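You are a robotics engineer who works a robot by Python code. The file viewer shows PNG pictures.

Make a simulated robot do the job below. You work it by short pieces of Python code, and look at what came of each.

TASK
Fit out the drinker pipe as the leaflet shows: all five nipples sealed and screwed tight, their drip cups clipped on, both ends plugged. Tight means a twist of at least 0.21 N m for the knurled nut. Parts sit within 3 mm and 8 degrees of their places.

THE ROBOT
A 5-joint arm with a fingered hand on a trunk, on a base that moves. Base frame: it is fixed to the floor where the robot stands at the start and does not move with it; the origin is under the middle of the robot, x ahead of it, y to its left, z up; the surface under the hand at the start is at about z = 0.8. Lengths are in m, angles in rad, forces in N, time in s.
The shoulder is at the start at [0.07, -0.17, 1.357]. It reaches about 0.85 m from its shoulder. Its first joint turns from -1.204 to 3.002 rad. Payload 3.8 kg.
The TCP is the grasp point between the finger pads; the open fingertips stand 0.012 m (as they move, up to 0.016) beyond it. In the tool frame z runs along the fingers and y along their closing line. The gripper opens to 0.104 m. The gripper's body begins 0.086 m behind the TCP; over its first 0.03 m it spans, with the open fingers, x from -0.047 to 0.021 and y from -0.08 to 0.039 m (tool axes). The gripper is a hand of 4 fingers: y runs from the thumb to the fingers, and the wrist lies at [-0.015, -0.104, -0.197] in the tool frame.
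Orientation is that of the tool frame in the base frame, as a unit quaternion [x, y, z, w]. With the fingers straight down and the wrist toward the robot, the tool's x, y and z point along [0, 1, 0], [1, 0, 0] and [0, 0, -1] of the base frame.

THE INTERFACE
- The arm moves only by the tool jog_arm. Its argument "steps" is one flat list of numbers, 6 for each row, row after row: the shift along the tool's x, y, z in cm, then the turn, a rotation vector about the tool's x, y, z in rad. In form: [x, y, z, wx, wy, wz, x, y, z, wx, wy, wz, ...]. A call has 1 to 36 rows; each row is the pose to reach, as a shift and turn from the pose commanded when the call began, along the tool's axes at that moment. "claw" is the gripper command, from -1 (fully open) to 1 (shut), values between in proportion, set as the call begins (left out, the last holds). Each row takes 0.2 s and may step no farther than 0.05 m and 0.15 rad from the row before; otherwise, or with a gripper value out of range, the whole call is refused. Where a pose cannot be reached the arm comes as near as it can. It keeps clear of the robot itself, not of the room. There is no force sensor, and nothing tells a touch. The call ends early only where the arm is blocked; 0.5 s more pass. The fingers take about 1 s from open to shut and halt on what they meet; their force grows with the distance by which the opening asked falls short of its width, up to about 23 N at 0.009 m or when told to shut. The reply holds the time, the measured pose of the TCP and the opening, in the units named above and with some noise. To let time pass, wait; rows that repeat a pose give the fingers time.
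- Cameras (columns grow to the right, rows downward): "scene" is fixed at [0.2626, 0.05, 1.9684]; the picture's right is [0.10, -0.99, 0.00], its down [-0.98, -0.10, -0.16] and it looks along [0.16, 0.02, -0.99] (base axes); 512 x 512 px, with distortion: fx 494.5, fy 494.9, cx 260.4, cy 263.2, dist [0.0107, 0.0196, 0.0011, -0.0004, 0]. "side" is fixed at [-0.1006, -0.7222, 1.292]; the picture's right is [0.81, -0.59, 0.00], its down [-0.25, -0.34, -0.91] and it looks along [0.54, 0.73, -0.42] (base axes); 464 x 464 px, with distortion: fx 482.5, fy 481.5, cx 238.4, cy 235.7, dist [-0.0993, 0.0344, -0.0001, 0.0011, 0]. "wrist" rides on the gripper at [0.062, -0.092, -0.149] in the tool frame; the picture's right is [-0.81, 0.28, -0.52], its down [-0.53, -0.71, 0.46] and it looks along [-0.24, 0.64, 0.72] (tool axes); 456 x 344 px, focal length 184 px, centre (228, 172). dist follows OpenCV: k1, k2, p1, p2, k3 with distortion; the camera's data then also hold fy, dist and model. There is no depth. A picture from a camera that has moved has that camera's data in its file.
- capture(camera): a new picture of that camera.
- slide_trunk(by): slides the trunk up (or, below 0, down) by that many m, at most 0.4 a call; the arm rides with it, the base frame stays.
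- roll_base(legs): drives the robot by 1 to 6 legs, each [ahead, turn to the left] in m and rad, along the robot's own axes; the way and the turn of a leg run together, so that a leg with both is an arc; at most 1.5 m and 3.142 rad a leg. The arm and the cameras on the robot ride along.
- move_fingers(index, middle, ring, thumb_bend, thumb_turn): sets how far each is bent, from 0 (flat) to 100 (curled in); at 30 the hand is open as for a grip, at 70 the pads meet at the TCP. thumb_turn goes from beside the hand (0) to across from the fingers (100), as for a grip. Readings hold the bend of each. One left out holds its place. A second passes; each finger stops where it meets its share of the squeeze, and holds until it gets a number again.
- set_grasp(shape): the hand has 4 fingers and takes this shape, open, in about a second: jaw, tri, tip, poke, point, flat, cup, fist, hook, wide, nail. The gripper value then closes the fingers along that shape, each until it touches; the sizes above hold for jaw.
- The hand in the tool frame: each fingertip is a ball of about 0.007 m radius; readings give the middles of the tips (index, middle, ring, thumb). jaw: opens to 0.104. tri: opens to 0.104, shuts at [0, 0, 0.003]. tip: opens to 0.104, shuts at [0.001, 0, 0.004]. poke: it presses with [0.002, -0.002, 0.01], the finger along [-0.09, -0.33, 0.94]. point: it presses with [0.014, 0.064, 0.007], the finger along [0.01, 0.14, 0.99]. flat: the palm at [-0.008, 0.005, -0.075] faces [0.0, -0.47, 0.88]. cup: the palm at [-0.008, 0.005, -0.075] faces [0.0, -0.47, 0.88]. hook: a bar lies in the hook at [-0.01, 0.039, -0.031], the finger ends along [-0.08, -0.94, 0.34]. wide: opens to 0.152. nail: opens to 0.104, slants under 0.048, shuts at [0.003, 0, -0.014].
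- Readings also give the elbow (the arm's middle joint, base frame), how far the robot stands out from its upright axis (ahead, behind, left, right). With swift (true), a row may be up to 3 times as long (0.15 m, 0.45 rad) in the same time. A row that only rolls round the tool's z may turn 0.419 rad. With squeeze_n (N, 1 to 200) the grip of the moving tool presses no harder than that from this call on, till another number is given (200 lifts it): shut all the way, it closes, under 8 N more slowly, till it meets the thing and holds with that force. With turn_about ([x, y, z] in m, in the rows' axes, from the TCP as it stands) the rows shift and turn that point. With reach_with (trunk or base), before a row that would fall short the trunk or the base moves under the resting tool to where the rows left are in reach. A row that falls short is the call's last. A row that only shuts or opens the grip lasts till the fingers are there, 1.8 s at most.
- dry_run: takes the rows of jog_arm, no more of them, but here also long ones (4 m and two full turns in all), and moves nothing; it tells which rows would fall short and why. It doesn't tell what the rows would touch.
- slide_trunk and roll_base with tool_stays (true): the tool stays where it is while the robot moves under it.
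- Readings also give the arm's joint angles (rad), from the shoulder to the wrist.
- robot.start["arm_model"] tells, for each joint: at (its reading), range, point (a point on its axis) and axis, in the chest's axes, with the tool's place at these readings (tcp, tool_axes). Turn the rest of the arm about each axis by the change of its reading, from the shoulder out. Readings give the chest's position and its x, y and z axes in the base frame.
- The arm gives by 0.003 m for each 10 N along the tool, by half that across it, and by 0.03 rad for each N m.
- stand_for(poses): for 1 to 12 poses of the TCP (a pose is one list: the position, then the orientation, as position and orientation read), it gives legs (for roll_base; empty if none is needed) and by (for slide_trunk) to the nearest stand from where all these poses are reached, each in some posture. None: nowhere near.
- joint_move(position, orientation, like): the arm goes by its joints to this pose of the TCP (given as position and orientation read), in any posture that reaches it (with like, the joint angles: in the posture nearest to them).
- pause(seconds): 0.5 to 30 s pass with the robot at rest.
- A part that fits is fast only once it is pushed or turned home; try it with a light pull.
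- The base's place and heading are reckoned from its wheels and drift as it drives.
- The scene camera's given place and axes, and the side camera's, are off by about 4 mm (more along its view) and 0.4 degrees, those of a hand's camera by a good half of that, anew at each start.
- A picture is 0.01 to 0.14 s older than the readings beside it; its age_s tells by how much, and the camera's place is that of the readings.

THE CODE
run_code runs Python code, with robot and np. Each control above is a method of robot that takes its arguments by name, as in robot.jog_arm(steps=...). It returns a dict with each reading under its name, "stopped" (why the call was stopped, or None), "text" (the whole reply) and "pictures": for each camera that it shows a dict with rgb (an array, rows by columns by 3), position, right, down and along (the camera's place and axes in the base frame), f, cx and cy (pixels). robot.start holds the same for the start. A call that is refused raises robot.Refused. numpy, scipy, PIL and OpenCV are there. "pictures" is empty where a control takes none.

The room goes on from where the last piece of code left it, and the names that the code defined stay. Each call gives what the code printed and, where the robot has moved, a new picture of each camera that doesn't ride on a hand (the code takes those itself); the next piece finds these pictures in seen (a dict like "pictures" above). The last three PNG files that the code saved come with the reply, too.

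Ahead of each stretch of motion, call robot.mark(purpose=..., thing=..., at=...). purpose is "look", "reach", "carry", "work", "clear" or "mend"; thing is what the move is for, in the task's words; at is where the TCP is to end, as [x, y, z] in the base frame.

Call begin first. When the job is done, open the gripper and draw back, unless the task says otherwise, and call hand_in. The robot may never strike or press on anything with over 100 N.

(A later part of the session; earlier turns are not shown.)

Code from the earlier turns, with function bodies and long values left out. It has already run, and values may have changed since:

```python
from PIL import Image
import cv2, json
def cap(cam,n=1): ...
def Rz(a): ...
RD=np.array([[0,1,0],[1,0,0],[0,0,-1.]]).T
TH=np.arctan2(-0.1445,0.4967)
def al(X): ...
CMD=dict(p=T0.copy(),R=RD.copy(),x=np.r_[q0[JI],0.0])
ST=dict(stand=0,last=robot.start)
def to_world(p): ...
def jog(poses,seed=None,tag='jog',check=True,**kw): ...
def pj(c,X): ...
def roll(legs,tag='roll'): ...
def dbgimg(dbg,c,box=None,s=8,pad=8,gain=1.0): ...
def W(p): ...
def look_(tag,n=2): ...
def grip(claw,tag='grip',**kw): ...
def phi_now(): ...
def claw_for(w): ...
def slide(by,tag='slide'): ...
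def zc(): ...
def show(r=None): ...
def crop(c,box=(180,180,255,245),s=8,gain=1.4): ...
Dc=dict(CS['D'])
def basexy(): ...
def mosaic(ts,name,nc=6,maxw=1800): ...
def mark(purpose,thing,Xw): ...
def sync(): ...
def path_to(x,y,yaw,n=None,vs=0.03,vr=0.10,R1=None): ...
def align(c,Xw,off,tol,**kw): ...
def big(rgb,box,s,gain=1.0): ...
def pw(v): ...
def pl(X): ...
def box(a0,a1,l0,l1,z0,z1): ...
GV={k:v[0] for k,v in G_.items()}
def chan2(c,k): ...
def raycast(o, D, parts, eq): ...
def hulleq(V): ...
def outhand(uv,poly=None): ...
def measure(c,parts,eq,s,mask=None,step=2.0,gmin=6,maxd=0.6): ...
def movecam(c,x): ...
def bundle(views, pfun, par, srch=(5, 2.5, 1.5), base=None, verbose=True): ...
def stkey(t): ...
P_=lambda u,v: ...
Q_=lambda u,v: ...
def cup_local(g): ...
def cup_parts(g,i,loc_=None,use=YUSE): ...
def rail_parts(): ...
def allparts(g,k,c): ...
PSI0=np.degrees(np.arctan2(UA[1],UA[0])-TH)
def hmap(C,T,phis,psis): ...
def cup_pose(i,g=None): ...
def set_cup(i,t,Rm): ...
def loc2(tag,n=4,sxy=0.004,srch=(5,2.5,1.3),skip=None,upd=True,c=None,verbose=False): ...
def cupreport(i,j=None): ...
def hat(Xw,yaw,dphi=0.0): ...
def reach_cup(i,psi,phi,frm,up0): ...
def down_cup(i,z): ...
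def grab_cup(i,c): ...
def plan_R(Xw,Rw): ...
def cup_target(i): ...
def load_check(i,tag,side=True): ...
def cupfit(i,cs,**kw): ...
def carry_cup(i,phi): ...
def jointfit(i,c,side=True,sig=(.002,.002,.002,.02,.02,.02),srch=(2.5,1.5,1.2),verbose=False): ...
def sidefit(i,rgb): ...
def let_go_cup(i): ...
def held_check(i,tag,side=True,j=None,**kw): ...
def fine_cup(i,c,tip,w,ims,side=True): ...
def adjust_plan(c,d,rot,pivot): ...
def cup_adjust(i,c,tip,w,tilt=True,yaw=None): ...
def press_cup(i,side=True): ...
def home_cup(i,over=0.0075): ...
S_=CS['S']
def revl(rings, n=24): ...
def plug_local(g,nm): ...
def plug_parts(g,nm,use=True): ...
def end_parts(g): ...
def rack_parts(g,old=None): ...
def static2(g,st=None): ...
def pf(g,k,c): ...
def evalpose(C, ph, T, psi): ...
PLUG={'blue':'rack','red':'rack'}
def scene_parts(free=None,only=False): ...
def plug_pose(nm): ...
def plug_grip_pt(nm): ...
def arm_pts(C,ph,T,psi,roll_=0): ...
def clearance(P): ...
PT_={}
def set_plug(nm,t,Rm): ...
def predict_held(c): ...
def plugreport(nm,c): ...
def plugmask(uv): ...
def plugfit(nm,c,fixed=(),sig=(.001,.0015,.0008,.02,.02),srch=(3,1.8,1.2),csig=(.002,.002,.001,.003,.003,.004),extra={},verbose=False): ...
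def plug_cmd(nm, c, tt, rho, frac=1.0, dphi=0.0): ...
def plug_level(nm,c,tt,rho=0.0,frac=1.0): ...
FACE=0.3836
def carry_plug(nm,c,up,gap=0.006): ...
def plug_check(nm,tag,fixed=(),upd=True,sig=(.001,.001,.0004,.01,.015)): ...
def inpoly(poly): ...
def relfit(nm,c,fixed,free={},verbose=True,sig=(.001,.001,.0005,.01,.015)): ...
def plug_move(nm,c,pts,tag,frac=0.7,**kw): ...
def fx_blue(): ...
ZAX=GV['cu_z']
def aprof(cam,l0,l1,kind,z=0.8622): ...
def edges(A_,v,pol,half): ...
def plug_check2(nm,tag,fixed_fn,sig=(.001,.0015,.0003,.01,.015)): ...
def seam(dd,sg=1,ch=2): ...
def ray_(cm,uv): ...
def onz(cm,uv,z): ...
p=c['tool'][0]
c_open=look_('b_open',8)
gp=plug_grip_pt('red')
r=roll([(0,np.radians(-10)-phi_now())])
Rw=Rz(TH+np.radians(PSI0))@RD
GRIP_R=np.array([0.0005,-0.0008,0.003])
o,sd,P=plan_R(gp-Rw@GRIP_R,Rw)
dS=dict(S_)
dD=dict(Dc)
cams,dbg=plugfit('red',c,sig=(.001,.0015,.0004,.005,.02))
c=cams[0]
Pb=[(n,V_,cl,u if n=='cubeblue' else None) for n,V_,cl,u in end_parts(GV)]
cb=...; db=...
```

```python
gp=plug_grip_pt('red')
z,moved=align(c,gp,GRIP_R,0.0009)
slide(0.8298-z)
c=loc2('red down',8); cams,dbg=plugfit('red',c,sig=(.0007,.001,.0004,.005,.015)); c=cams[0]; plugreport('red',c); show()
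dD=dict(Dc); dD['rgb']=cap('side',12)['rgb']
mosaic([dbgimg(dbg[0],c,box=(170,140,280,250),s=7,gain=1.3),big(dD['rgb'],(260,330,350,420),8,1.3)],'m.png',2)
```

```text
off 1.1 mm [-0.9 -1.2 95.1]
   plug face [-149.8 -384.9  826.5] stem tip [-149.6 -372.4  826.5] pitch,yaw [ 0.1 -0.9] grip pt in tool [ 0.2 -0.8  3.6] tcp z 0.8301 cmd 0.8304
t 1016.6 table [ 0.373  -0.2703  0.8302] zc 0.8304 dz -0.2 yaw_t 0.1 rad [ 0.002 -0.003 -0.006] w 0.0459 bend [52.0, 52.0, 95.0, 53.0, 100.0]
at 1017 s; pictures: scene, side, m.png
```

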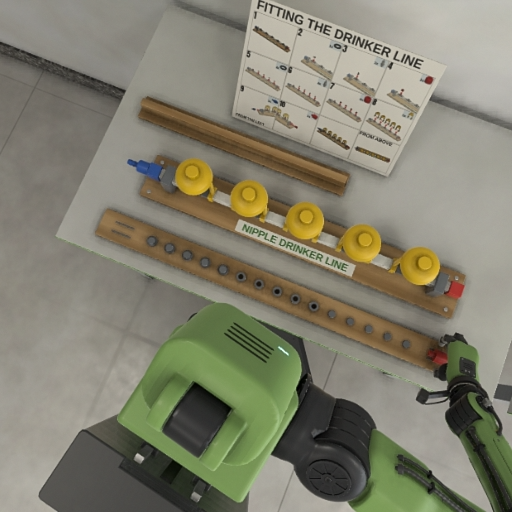

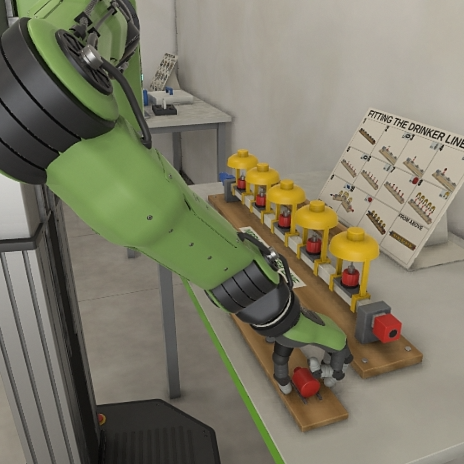

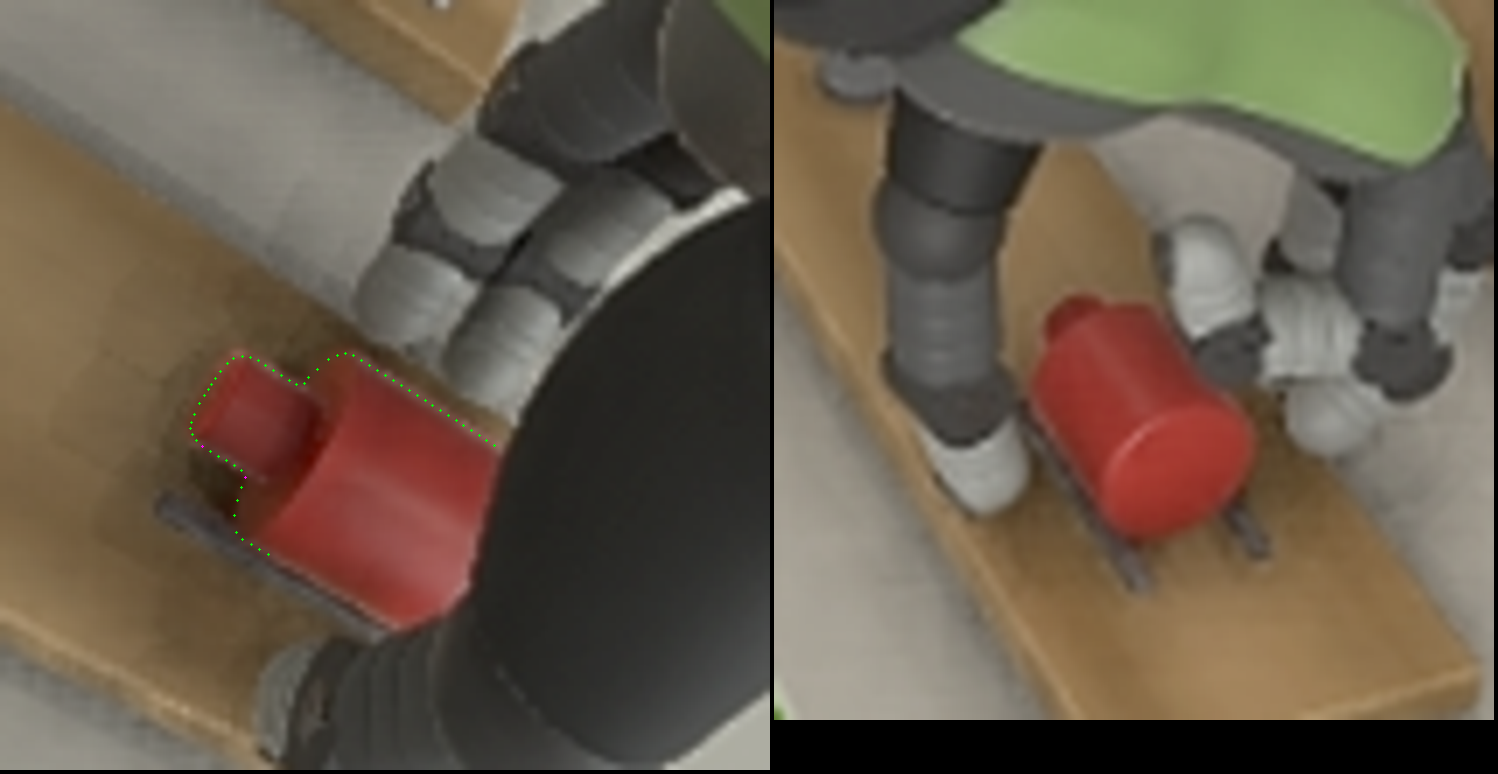

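```python
grip(1,'grip',squeeze_n=20); print(ST['last']['grip_width'],ST['last']['fingertips'])
c=loc2('red gripped',10); dD=dict(Dc); dD['rgb']=cap('side',16)['rgb']
cams,dbg=plugfit('red',c,sig=(.001,.001,.0008,.02,.03)); c=cams[0]; plugreport('red',c); show()
t,Rm=plug_pose('red'); p,R=c['tool']; PT_['red']=(R.T@(t-p),R.T@Rm); PLUG['red']='held'
sync(); tt=pw([0,-(FACE+GV['st_len']+0.006),ZAX]); pn,Rn,sd,m,e=plug_cmd('red',c,tt,0.0,0.6); print('lift needed',-e,'margin',m)
o,ms,sd2=path_to(pn[0],pn[1],0,vs=0.025,vr=0.1,R1=Rn); print(np.round([[*pl(W(to_world(p)))[:2],zc()+p[2]-CMD['p'][2]] for p,R in o],3),min(ms))
mosaic([dbgimg(dbg[0],c,box=(170,140,280,250),s=7,gain=1.3),big(dD['rgb'],(260,330,350,420),8,1.3)],'m.png',2)
```

```text
0.022 [[0.0094, 0.0182, 0.0044], [-0.0088, 0.0181, 0.0038], [-0.0247, -0.0071, -0.0609], [0.0001, -0.0215, 0.003]]
   plug face [-150.4 -384.9  826.5] stem tip [-150.1 -372.3  826.5] pitch,yaw [-0.  -1.2] grip pt in tool [ 0.7 -1.5  3.4] tcp z 0.8299 cmd 0.8303
t 1018.3 table [ 0.3731 -0.2708  0.8299] zc 0.8303 dz -0.4 yaw_t 0.1 rad [ 0.001 -0.003 -0.006] w 0.022 bend [62.0, 62.0, 99.0, 60.0, 100.0]
lift needed -0.07738262866309696 margin 0.29153412667783174
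[[-0.137 -0.403  0.84 ]
 [-0.119 -0.405  0.853]
 [-0.098 -0.408  0.87 ]
 [-0.074 -0.41   0.887]
 [-0.05  -0.413  0.904]
 [-0.029 -0.416  0.92 ]
 [-0.011 -0.418  0.934]
 [ 0.001 -0.419  0.943]] 0.21638108834554182
at 1018 s; pictures: scene, side, m.png
```

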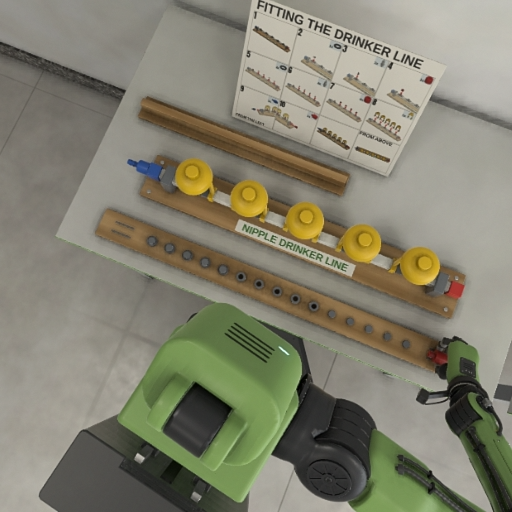

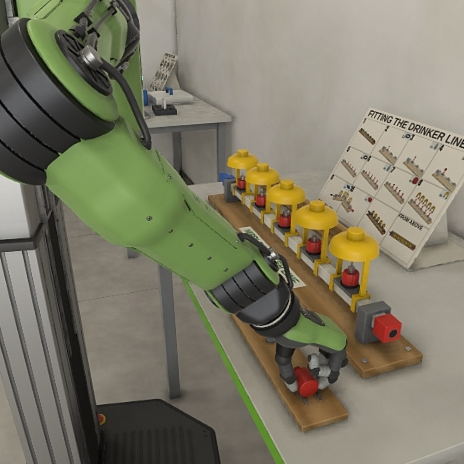

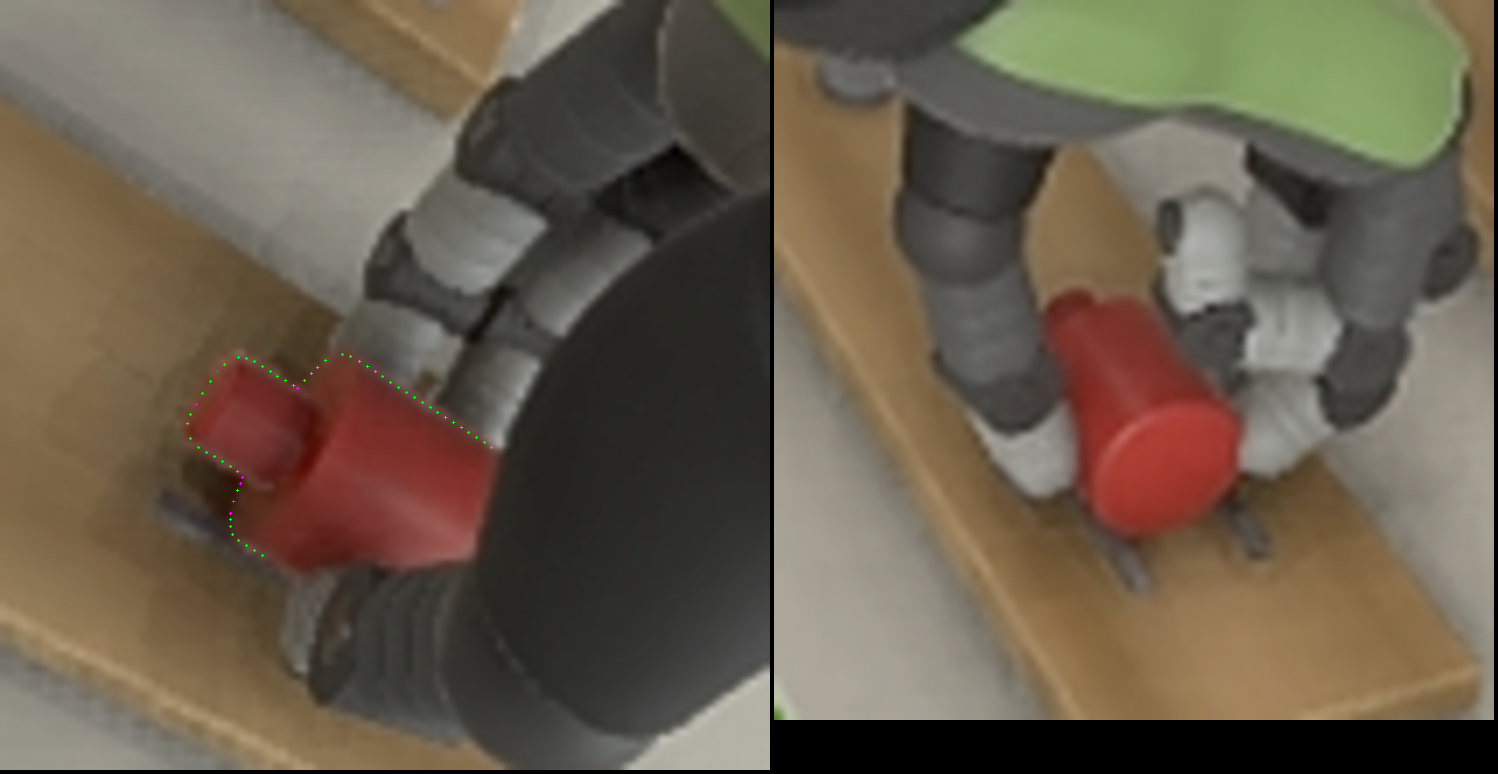

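```python
mark('carry','red plug',pw([0,-(FACE+0.0157),ZAX+0.003]))
slide(0.012); jog(o,sd2,'goto')
c=loc2('red above',10); dD=dict(Dc); dD['rgb']=cap('side',16)['rgb']
cams,dbg=plugfit('red',c,sig=(.001,.001,.0008,.02,.02)); c=cams[0]; plugreport('red',c); show(); print(ST['last']['fingertips'])
mosaic([dbgimg(c['dbg'],c,box=(60,100,280,300),s=4,gain=1.3) if 'dbg' in c else crop(c),dbgimg(dbg[0],c,box=(170,140,280,250),s=7,gain=1.3),big(dD['rgb'],(330,240,440,360),7,1.3)],'m.png',2)
```

```text
plug face [   1.1 -400.8  950.8] stem tip [   1.1 -388.2  950.5] pitch,yaw [-1.3 -0. ] grip pt in tool [ 0.5 -1.2  3.9] tcp z 0.9551 cmd 0.9547
t 1021.2 table [ 0.5247 -0.2868  0.9543] zc 0.9547 dz -0.4 yaw_t 1.0 rad [0.001 0.003 0.   ] w 0.0217 bend [62.0, 62.0, 100.0, 60.0, 100.0]
[[0.0094, 0.0182, 0.0044], [-0.0081, 0.0179, 0.0043], [-0.0243, -0.0061, -0.0658], [0.0001, -0.0215, 0.003]]
at 1021 s; pictures: scene, side, m.png
```

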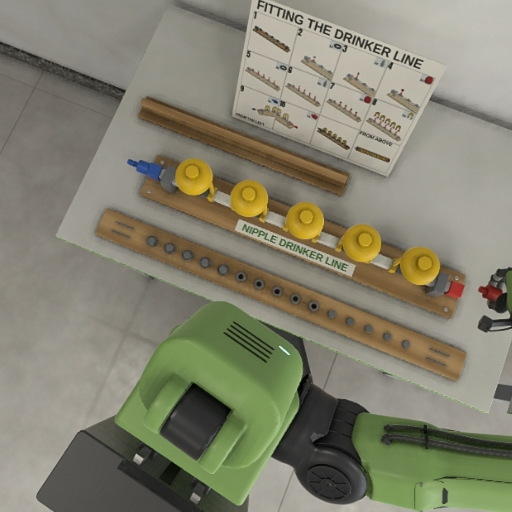

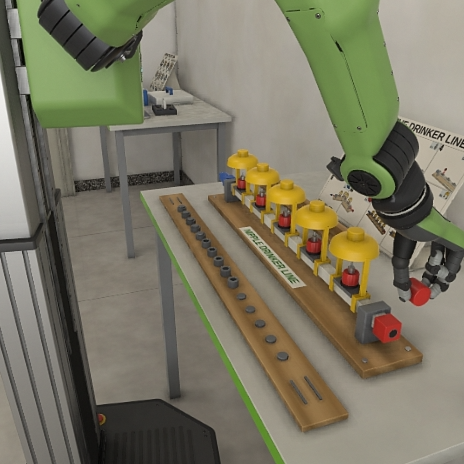

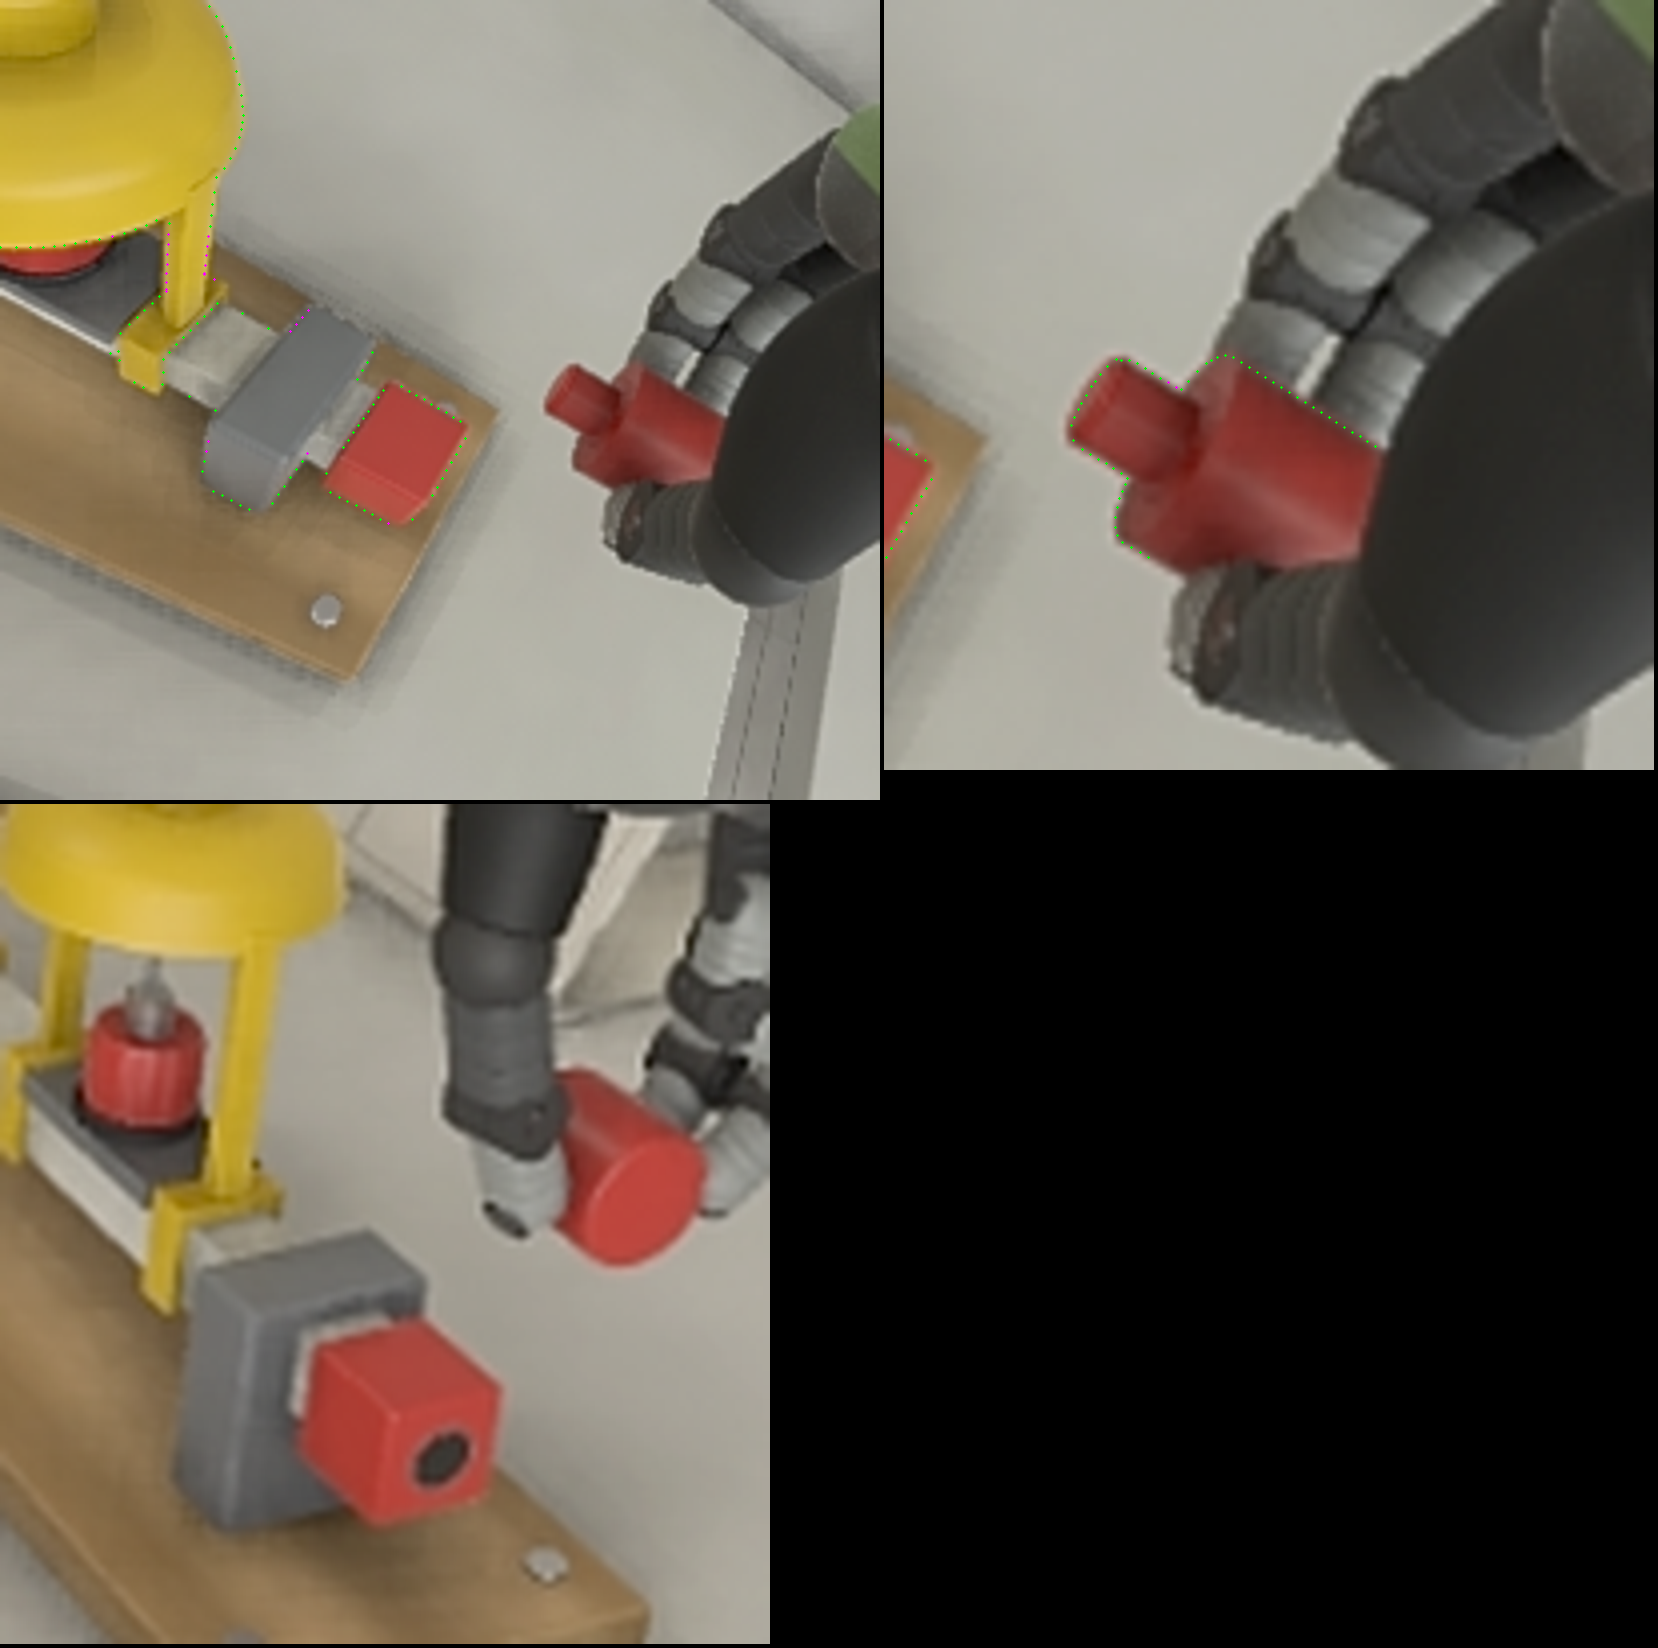

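```python
t,Rm=plug_pose('red'); p,R=c['tool']; PT_['red']=(R.T@(t-p),R.T@Rm)
slide(ZAX-0.9506)
c=loc2('red front',10); plugreport('red',c)
dD=dict(Dc); dD['rgb']=cap('side',20)['rgb']; dS=dict(S_); dS['rgb']=cap('scene',20)['rgb']
P=end_parts(GV)[2:]+plug_parts(GV,'red')
def over(dd,box,s):
    im=big(dd['rgb'],box,s,1.3).copy()
    for n,V_,cl,u in P:
        if n.startswith('block'): continue
        uv=pj(dd,V_); h=cv2.convexHull(((uv+.5-box[:2])*s).astype(np.int32)); cv2.polylines(im,[h],True,(0,255,0),1)
    return im
mosaic([over(c,(170,150,260,240),9),over(dD,(360,295,440,375),10),over(dS,(435,265,505,320),12),big(dD['rgb'],(360,295,440,375),10,1.3)],'m.png',2)
```

```text
WEAK LOC 174 276
   plug face [   0.4 -401.6  863.5] stem tip [   0.3 -389.1  863.3] pitch,yaw [-0.8  0.1] grip pt in tool [ 0.5 -1.2  3.9] tcp z 0.8676 cmd 0.8674
at 1023 s; pictures: scene, side, m.png
```

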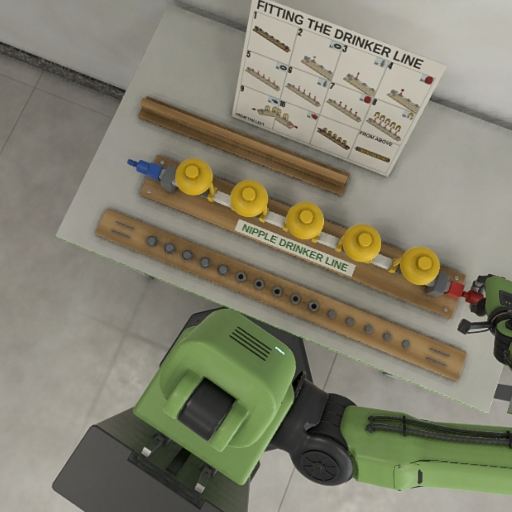

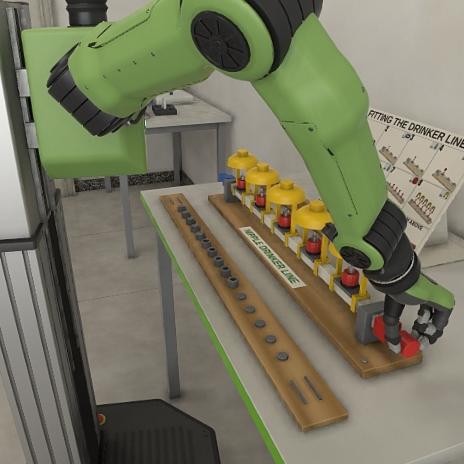

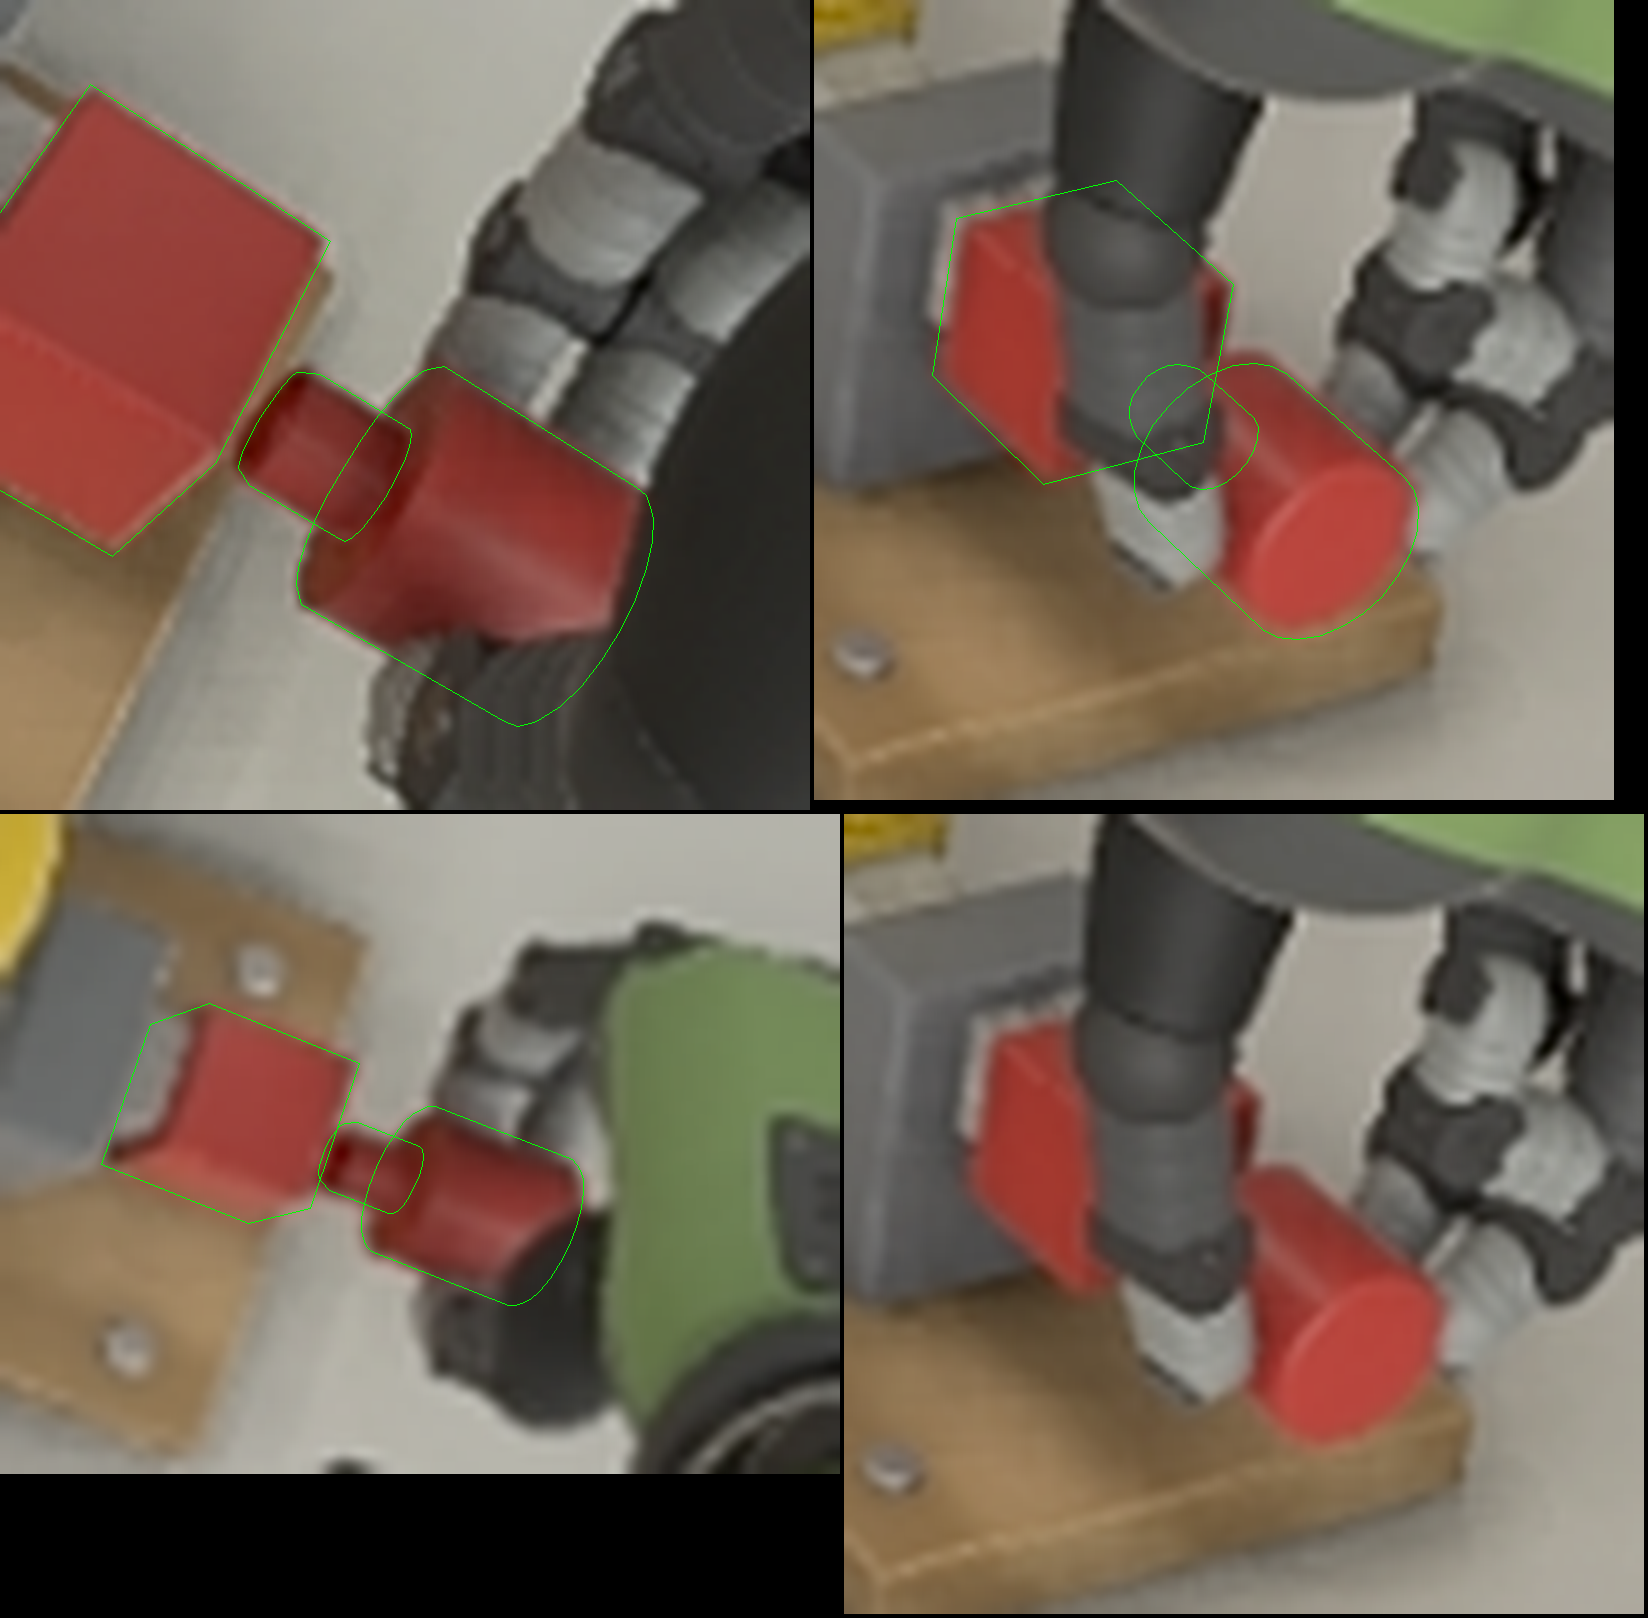

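```python
Pc=[(n,V_,cl,u if n=='cubered' else None) for n,V_,cl,u in scene_parts('red')]
g_,cb,db=bundle([dict(cam=Dc,step=0.6,sig=np.array([.001,.001,.001,.0001,.0001,.0001]),ss=0.7),dict(cam=S_,step=0.6,sig=np.array([.001,.001,.001,.0001,.0001,.0001]),ss=0.7)],lambda g,k,cc:Pc,{},srch=(3,1.8,1.2))
D2,S2=cb
hole=pw(np.array([[0.0069*np.cos(a),-FACE,ZAX+0.0069*np.sin(a)] for a in np.linspace(0,6.28,24)]))
im=dbgimg(db[0],D2,box=(365,305,410,350),s=18); 
for u in pj(D2,hole): cv2.circle(im,(int((u[0]+.5-365)*18),int((u[1]+.5-305)*18)),2,(0,255,255),-1)
mD=lambda uv:(uv[:,0]<382.5)|((uv[:,0]>401.5)&(uv[:,1]>327)&~((uv[:,0]>410)&(uv[:,1]<350.5)))
mS=lambda uv:(uv[:,0]<482)&~((uv[:,0]>473)&(uv[:,1]>299.5))&~((uv[:,1]<295)&(uv[:,0]>470))
def fx_red():
    a=dict(D2); a['rgb']=cap('side',20)['rgb']; b=dict(S2); b['rgb']=cap('scene',20)['rgb']; return [(a,mD),(b,mS)]
def relfit2(nm,c,fixed,sig=(.0015,.0015,.0015,.02,.015)):
    keepu=lambda n:n.startswith(('peg','npeg','plate','nut','pipe'))
    others=[(n,V_,cl,u if keepu(n) else None) for n,V_,cl,u in scene_parts(nm) if not n.startswith(('cube','block'))]
    par={f'{nm}_{k}':(GV[f'{nm}_{k}'],s) for k,s in zip(('a','l','z','rx','rz'),sig)}
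    vs=[dict(cam=c,mask=plugmask,step=1.5,sig=np.array([.002,.002,.001,.003,.003,.004]))]+[dict(cam=d,step=0.7,sig=np.array([.0002,.0002,.0002,.00005,.00005,.00005]),ss=0.8,mask=m) for d,m in fixed]
    return bundle(vs,lambda g,k,cc:others+[(n,V_,cl,u if n.startswith('cube') else None) for n,V_,cl,u in end_parts(g)]+plug_parts(g,nm),par,srch=(3,2,1.3))
g,cams,dbg=relfit2('red',c,fx_red()); GV.update(g); c=cams[0]; plugreport('red',c)
mosaic([im,dbgimg(dbg[0],c,box=(150,150,260,240),s=8,gain=1.3),dbgimg(dbg[1],cams[1],box=(360,295,440,375),s=10),dbgimg(dbg[2],cams[2],box=(435,265,505,320),s=12)],'m.png',2)
```

```text
fixed [-1.7 -0.3  1.   0.   0.   0. ] n 126 / 126 med 0.23
  fixed [-0.5 -0.1  0.  -0.   0.  -0. ] n 50 / 69 med 0.14
  red front [-0.8  0.3  1.  -2.7  4.  -4.3] n 199 / 199 med 0.15
  fixed [ 0.6 -0.7 -0.2 -0.  -0.  -0.1] n 657 / 662 med 0.15
  fixed [ 0.4  0.3  0.3  0.  -0.  -0. ] n 556 / 577 med 0.13
red_a -0.8±0.2  red_l -401.7±0.1  red_z 864.9±0.3  red_rx -30.5±12.7  red_rz 4.0±8.7
   plug face [  -0.8 -401.7  864.9] stem tip [  -0.8 -389.1  864.5] pitch,yaw [-1.7  0.2] grip pt in tool [ 0.4 -1.5  3.3] tcp z 0.8687 cmd 0.8674
at 1023 s; pictures: m.png
```

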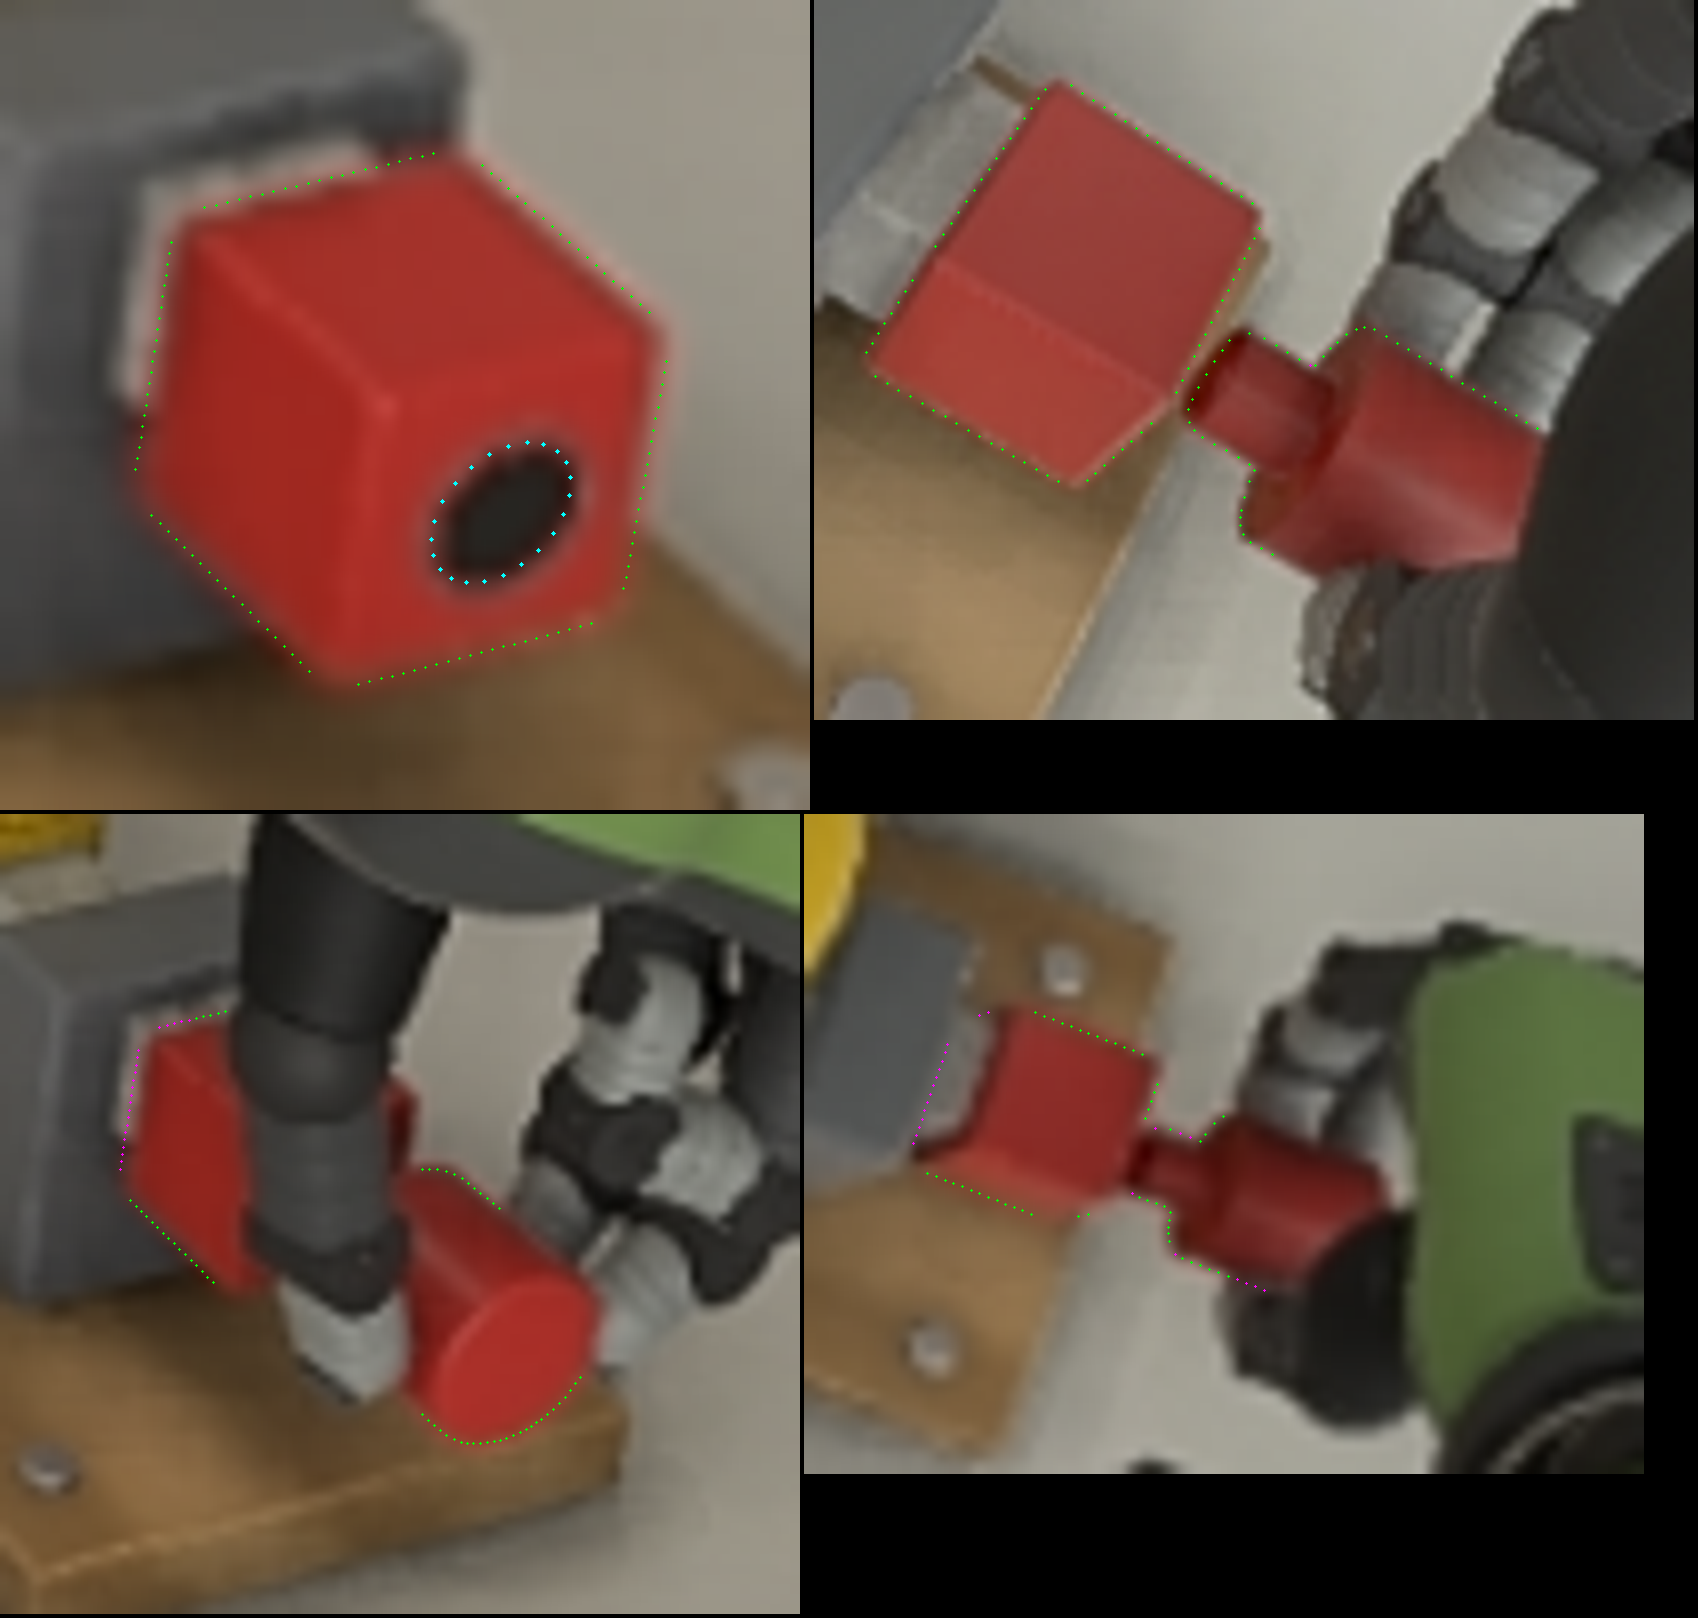

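```python
inb=lambda uv,b:(uv[:,0]>b[0])&(uv[:,1]>b[1])&(uv[:,0]<b[2])&(uv[:,1]<b[3])
mD=lambda uv:inb(uv,(370,313,430,365))&((uv[:,0]<382.5)|((uv[:,0]>401.5)&(uv[:,1]>327)&~((uv[:,0]>410)&(uv[:,1]<350.5))))
mS=lambda uv:inb(uv,(446,279,482,310))&~((uv[:,0]<451)&(uv[:,1]<294))&~((uv[:,0]>471)&(uv[:,1]>299.5))&~((uv[:,1]<295)&(uv[:,0]>470))
Pc=[(n,V_,cl,u if n=='cubered' else None) for n,V_,cl,u in scene_parts('red')]
g_,cb,db=bundle([dict(cam=Dc,step=0.6,sig=np.array([.001,.001,.001,.0001,.0001,.0001]),ss=0.7),dict(cam=S_,step=0.6,sig=np.array([.001,.001,.001,.0001,.0001,.0001]),ss=0.7,mask=lambda uv:~((uv[:,0]<451)&(uv[:,1]<294)))],lambda g,k,cc:Pc,{},srch=(3,1.8,1.2))
D2,S2=cb
# centre of the dark hole in the side picture
sub=Dc['rgb'][326:342,386:401].astype(float); w=np.clip((sub[...,0].max()*0.85-sub[...,0]),0,None); yy,xx=np.mgrid[326:342,386:401]; print('hole',(w*xx).sum()/w.sum(),(w*yy).sum()/w.sum(),'model',pj(D2,pw(np.array([[0,-FACE,ZAX]]))))
fx=fx_red()
for use in ([0,1],[0],[1]):
    keep=dict(GV); g,cams,dbg=relfit2('red',c,[fx[i] for i in use]); GV.update(g); plugreport('red',cams[0]); GV.update(keep)
```

```text
fixed [-1.6 -0.3  1.   0.   0.   0. ] n 124 / 124 med 0.23
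  fixed [-0.5 -0.1  0.  -0.   0.  -0. ] n 48 / 48 med 0.13
hole 393.4942383604247 334.33344409149504 model [[392.3466 332.9861]]
  red front [-0.5  0.1  0.4 -2.5  2.9 -3.6] n 200 / 200 med 0.12
  fixed [-0.1  0.1  0.   0.   0.   0. ] n 79 / 79 med 0.12
  fixed [-0.1  0.  -0.   0.   0.  -0. ] n 61 / 61 med 0.22
red_a -1.6±0.2  red_l -401.6±0.1  red_z 865.6±0.3  red_rx -32.7±12.9  red_rz -5.3±8.6
   plug face [  -1.6 -401.6  865.6] stem tip [  -1.5 -389.   865.2] pitch,yaw [-1.9 -0.3] grip pt in tool [ 0.5 -1.9  3. ] tcp z 0.8691 cmd 0.8674
  red front [-0.5  0.2  0.3 -1.8  2.3 -3.6] n 198 / 198 med 0.11
  fixed [-0.1  0.1  0.   0.   0.   0. ] n 81 / 81 med 0.12
red_a -1.6±0.2  red_l -401.5±0.1  red_z 865.5±0.3  red_rx -32.0±13.3  red_rz -7.3±9.0
   plug face [  -1.6 -401.5  865.5] stem tip [  -1.5 -388.9  865.1] pitch,yaw [-1.8 -0.4] grip pt in tool [ 0.6 -1.9  3. ] tcp z 0.8690 cmd 0.8674
  red front [-0.4  0.1  0.5 -2.8  3.4 -3.2] n 198 / 198 med 0.12
  fixed [ 0.  0.  0.  0. -0.  0.] n 56 / 56 med 0.14
red_a -0.8±0.4  red_l -402.0±0.2  red_z 864.5±0.7  red_rx -30.7±13.9  red_rz 3.1±9.1
   plug face [  -0.8 -402.   864.5] stem tip [  -0.8 -389.4  864.1] pitch,yaw [-1.8  0.2] grip pt in tool [ 0.1 -1.   4.2] tcp z 0.8691 cmd 0.8674
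at 1023 s; pictures: none, as the robot has not moved
```

```python
g,cams,dbg=relfit2('red',c,fx); GV.update(g); c=cams[0]; GV['red_a']+=0.00015; GV['red_z']-=0.0003
t,Rm=plug_pose('red'); p,R=c['tool']; PT_['red']=(R.T@(t-p),R.T@Rm)
mark('work','red plug',pw([0,-(FACE+0.0157),ZAX+0.003]))
sync(); plug_move('red',c,[(-0.0005,-0.400,0.8632),(0,-0.3978,ZAX)],'near')
def red_check(tag,sig=(.0015,.0015,.0015,.012,.012)):
    c=look_(tag,10); predict_held(c); fx=fx_red()
    g,cams,dbg=relfit2('red',c,fx,sig=sig); GV.update(g); g,cams,dbg=relfit2('red',cams[0],fx,sig=sig); GV.update(g); c=cams[0]; plugreport('red',c)
    print('   tcp',np.round(pl(c['tool'][0])*1e3,1),ST['last']['fingertips'],ST['last']['stopped'])
    mosaic([dbgimg(dbg[0],c,box=(160,150,260,240),s=8,gain=1.3),dbgimg(dbg[1],cams[1],box=(360,295,440,375),s=9),dbgimg(dbg[2],cams[2],box=(435,265,505,320),s=11),big(cams[2]['rgb'],(435,265,505,320),11,1.4)],'m.png',2)
    return c,cams,dbg
c,cams,dbg=red_check('red near')
```

```text
red front [-0.5  0.2  0.4 -2.3  2.7 -3.7] n 201 / 201 med 0.11
  fixed [-0.1  0.1  0.   0.   0.   0. ] n 83 / 83 med 0.13
  fixed [-0.1  0.  -0.   0.   0.  -0. ] n 58 / 58 med 0.16
red_a -1.6±0.2  red_l -401.5±0.1  red_z 865.5±0.3  red_rx -33.8±12.7  red_rz -5.5±8.6
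   roll 2.6 margin 0.26
  red near [ 0.5  2.   0.2 -1.7  4.2 -6.7] n 180 / 180 med 0.11
  fixed [-0.1  0.1  0.   0.   0.   0. ] n 81 / 81 med 0.13
  fixed [ 0.  0. -0.  0. -0.  0.] n 52 / 63 med 0.14
red_a -0.5±0.2  red_l -397.5±0.1  red_z 861.4±0.3  red_rx -1.9±10.0  red_rz -7.4±7.4
  red near [-0.1  0.   0.3 -2.3  3.1 -1.2] n 179 / 180 med 0.10
  fixed [-0.1  0.2  0.   0.   0.   0. ] n 84 / 84 med 0.12
  fixed [-0.  0. -0.  0.  0. -0.] n 50 / 63 med 0.16
red_a -0.5±0.2  red_l -397.6±0.2  red_z 861.5±0.3  red_rx -2.6±10.0  red_rz -12.3±7.4
   plug face [  -0.5 -397.6  861.5] stem tip [  -0.3 -385.   861.5] pitch,yaw [-0.1 -0.7] grip pt in tool [ 0.9 -2.2  2.6] tcp z 0.8640 cmd 0.8639
   tcp [   1.7 -413.6  864. ] [[0.0094, 0.0182, 0.0044], [-0.0081, 0.0179, 0.0043], [-0.0243, -0.0061, -0.0658], [0.0012, -0.0209, 0.003]] None
at 1024 s; pictures: scene, side, m.png
```

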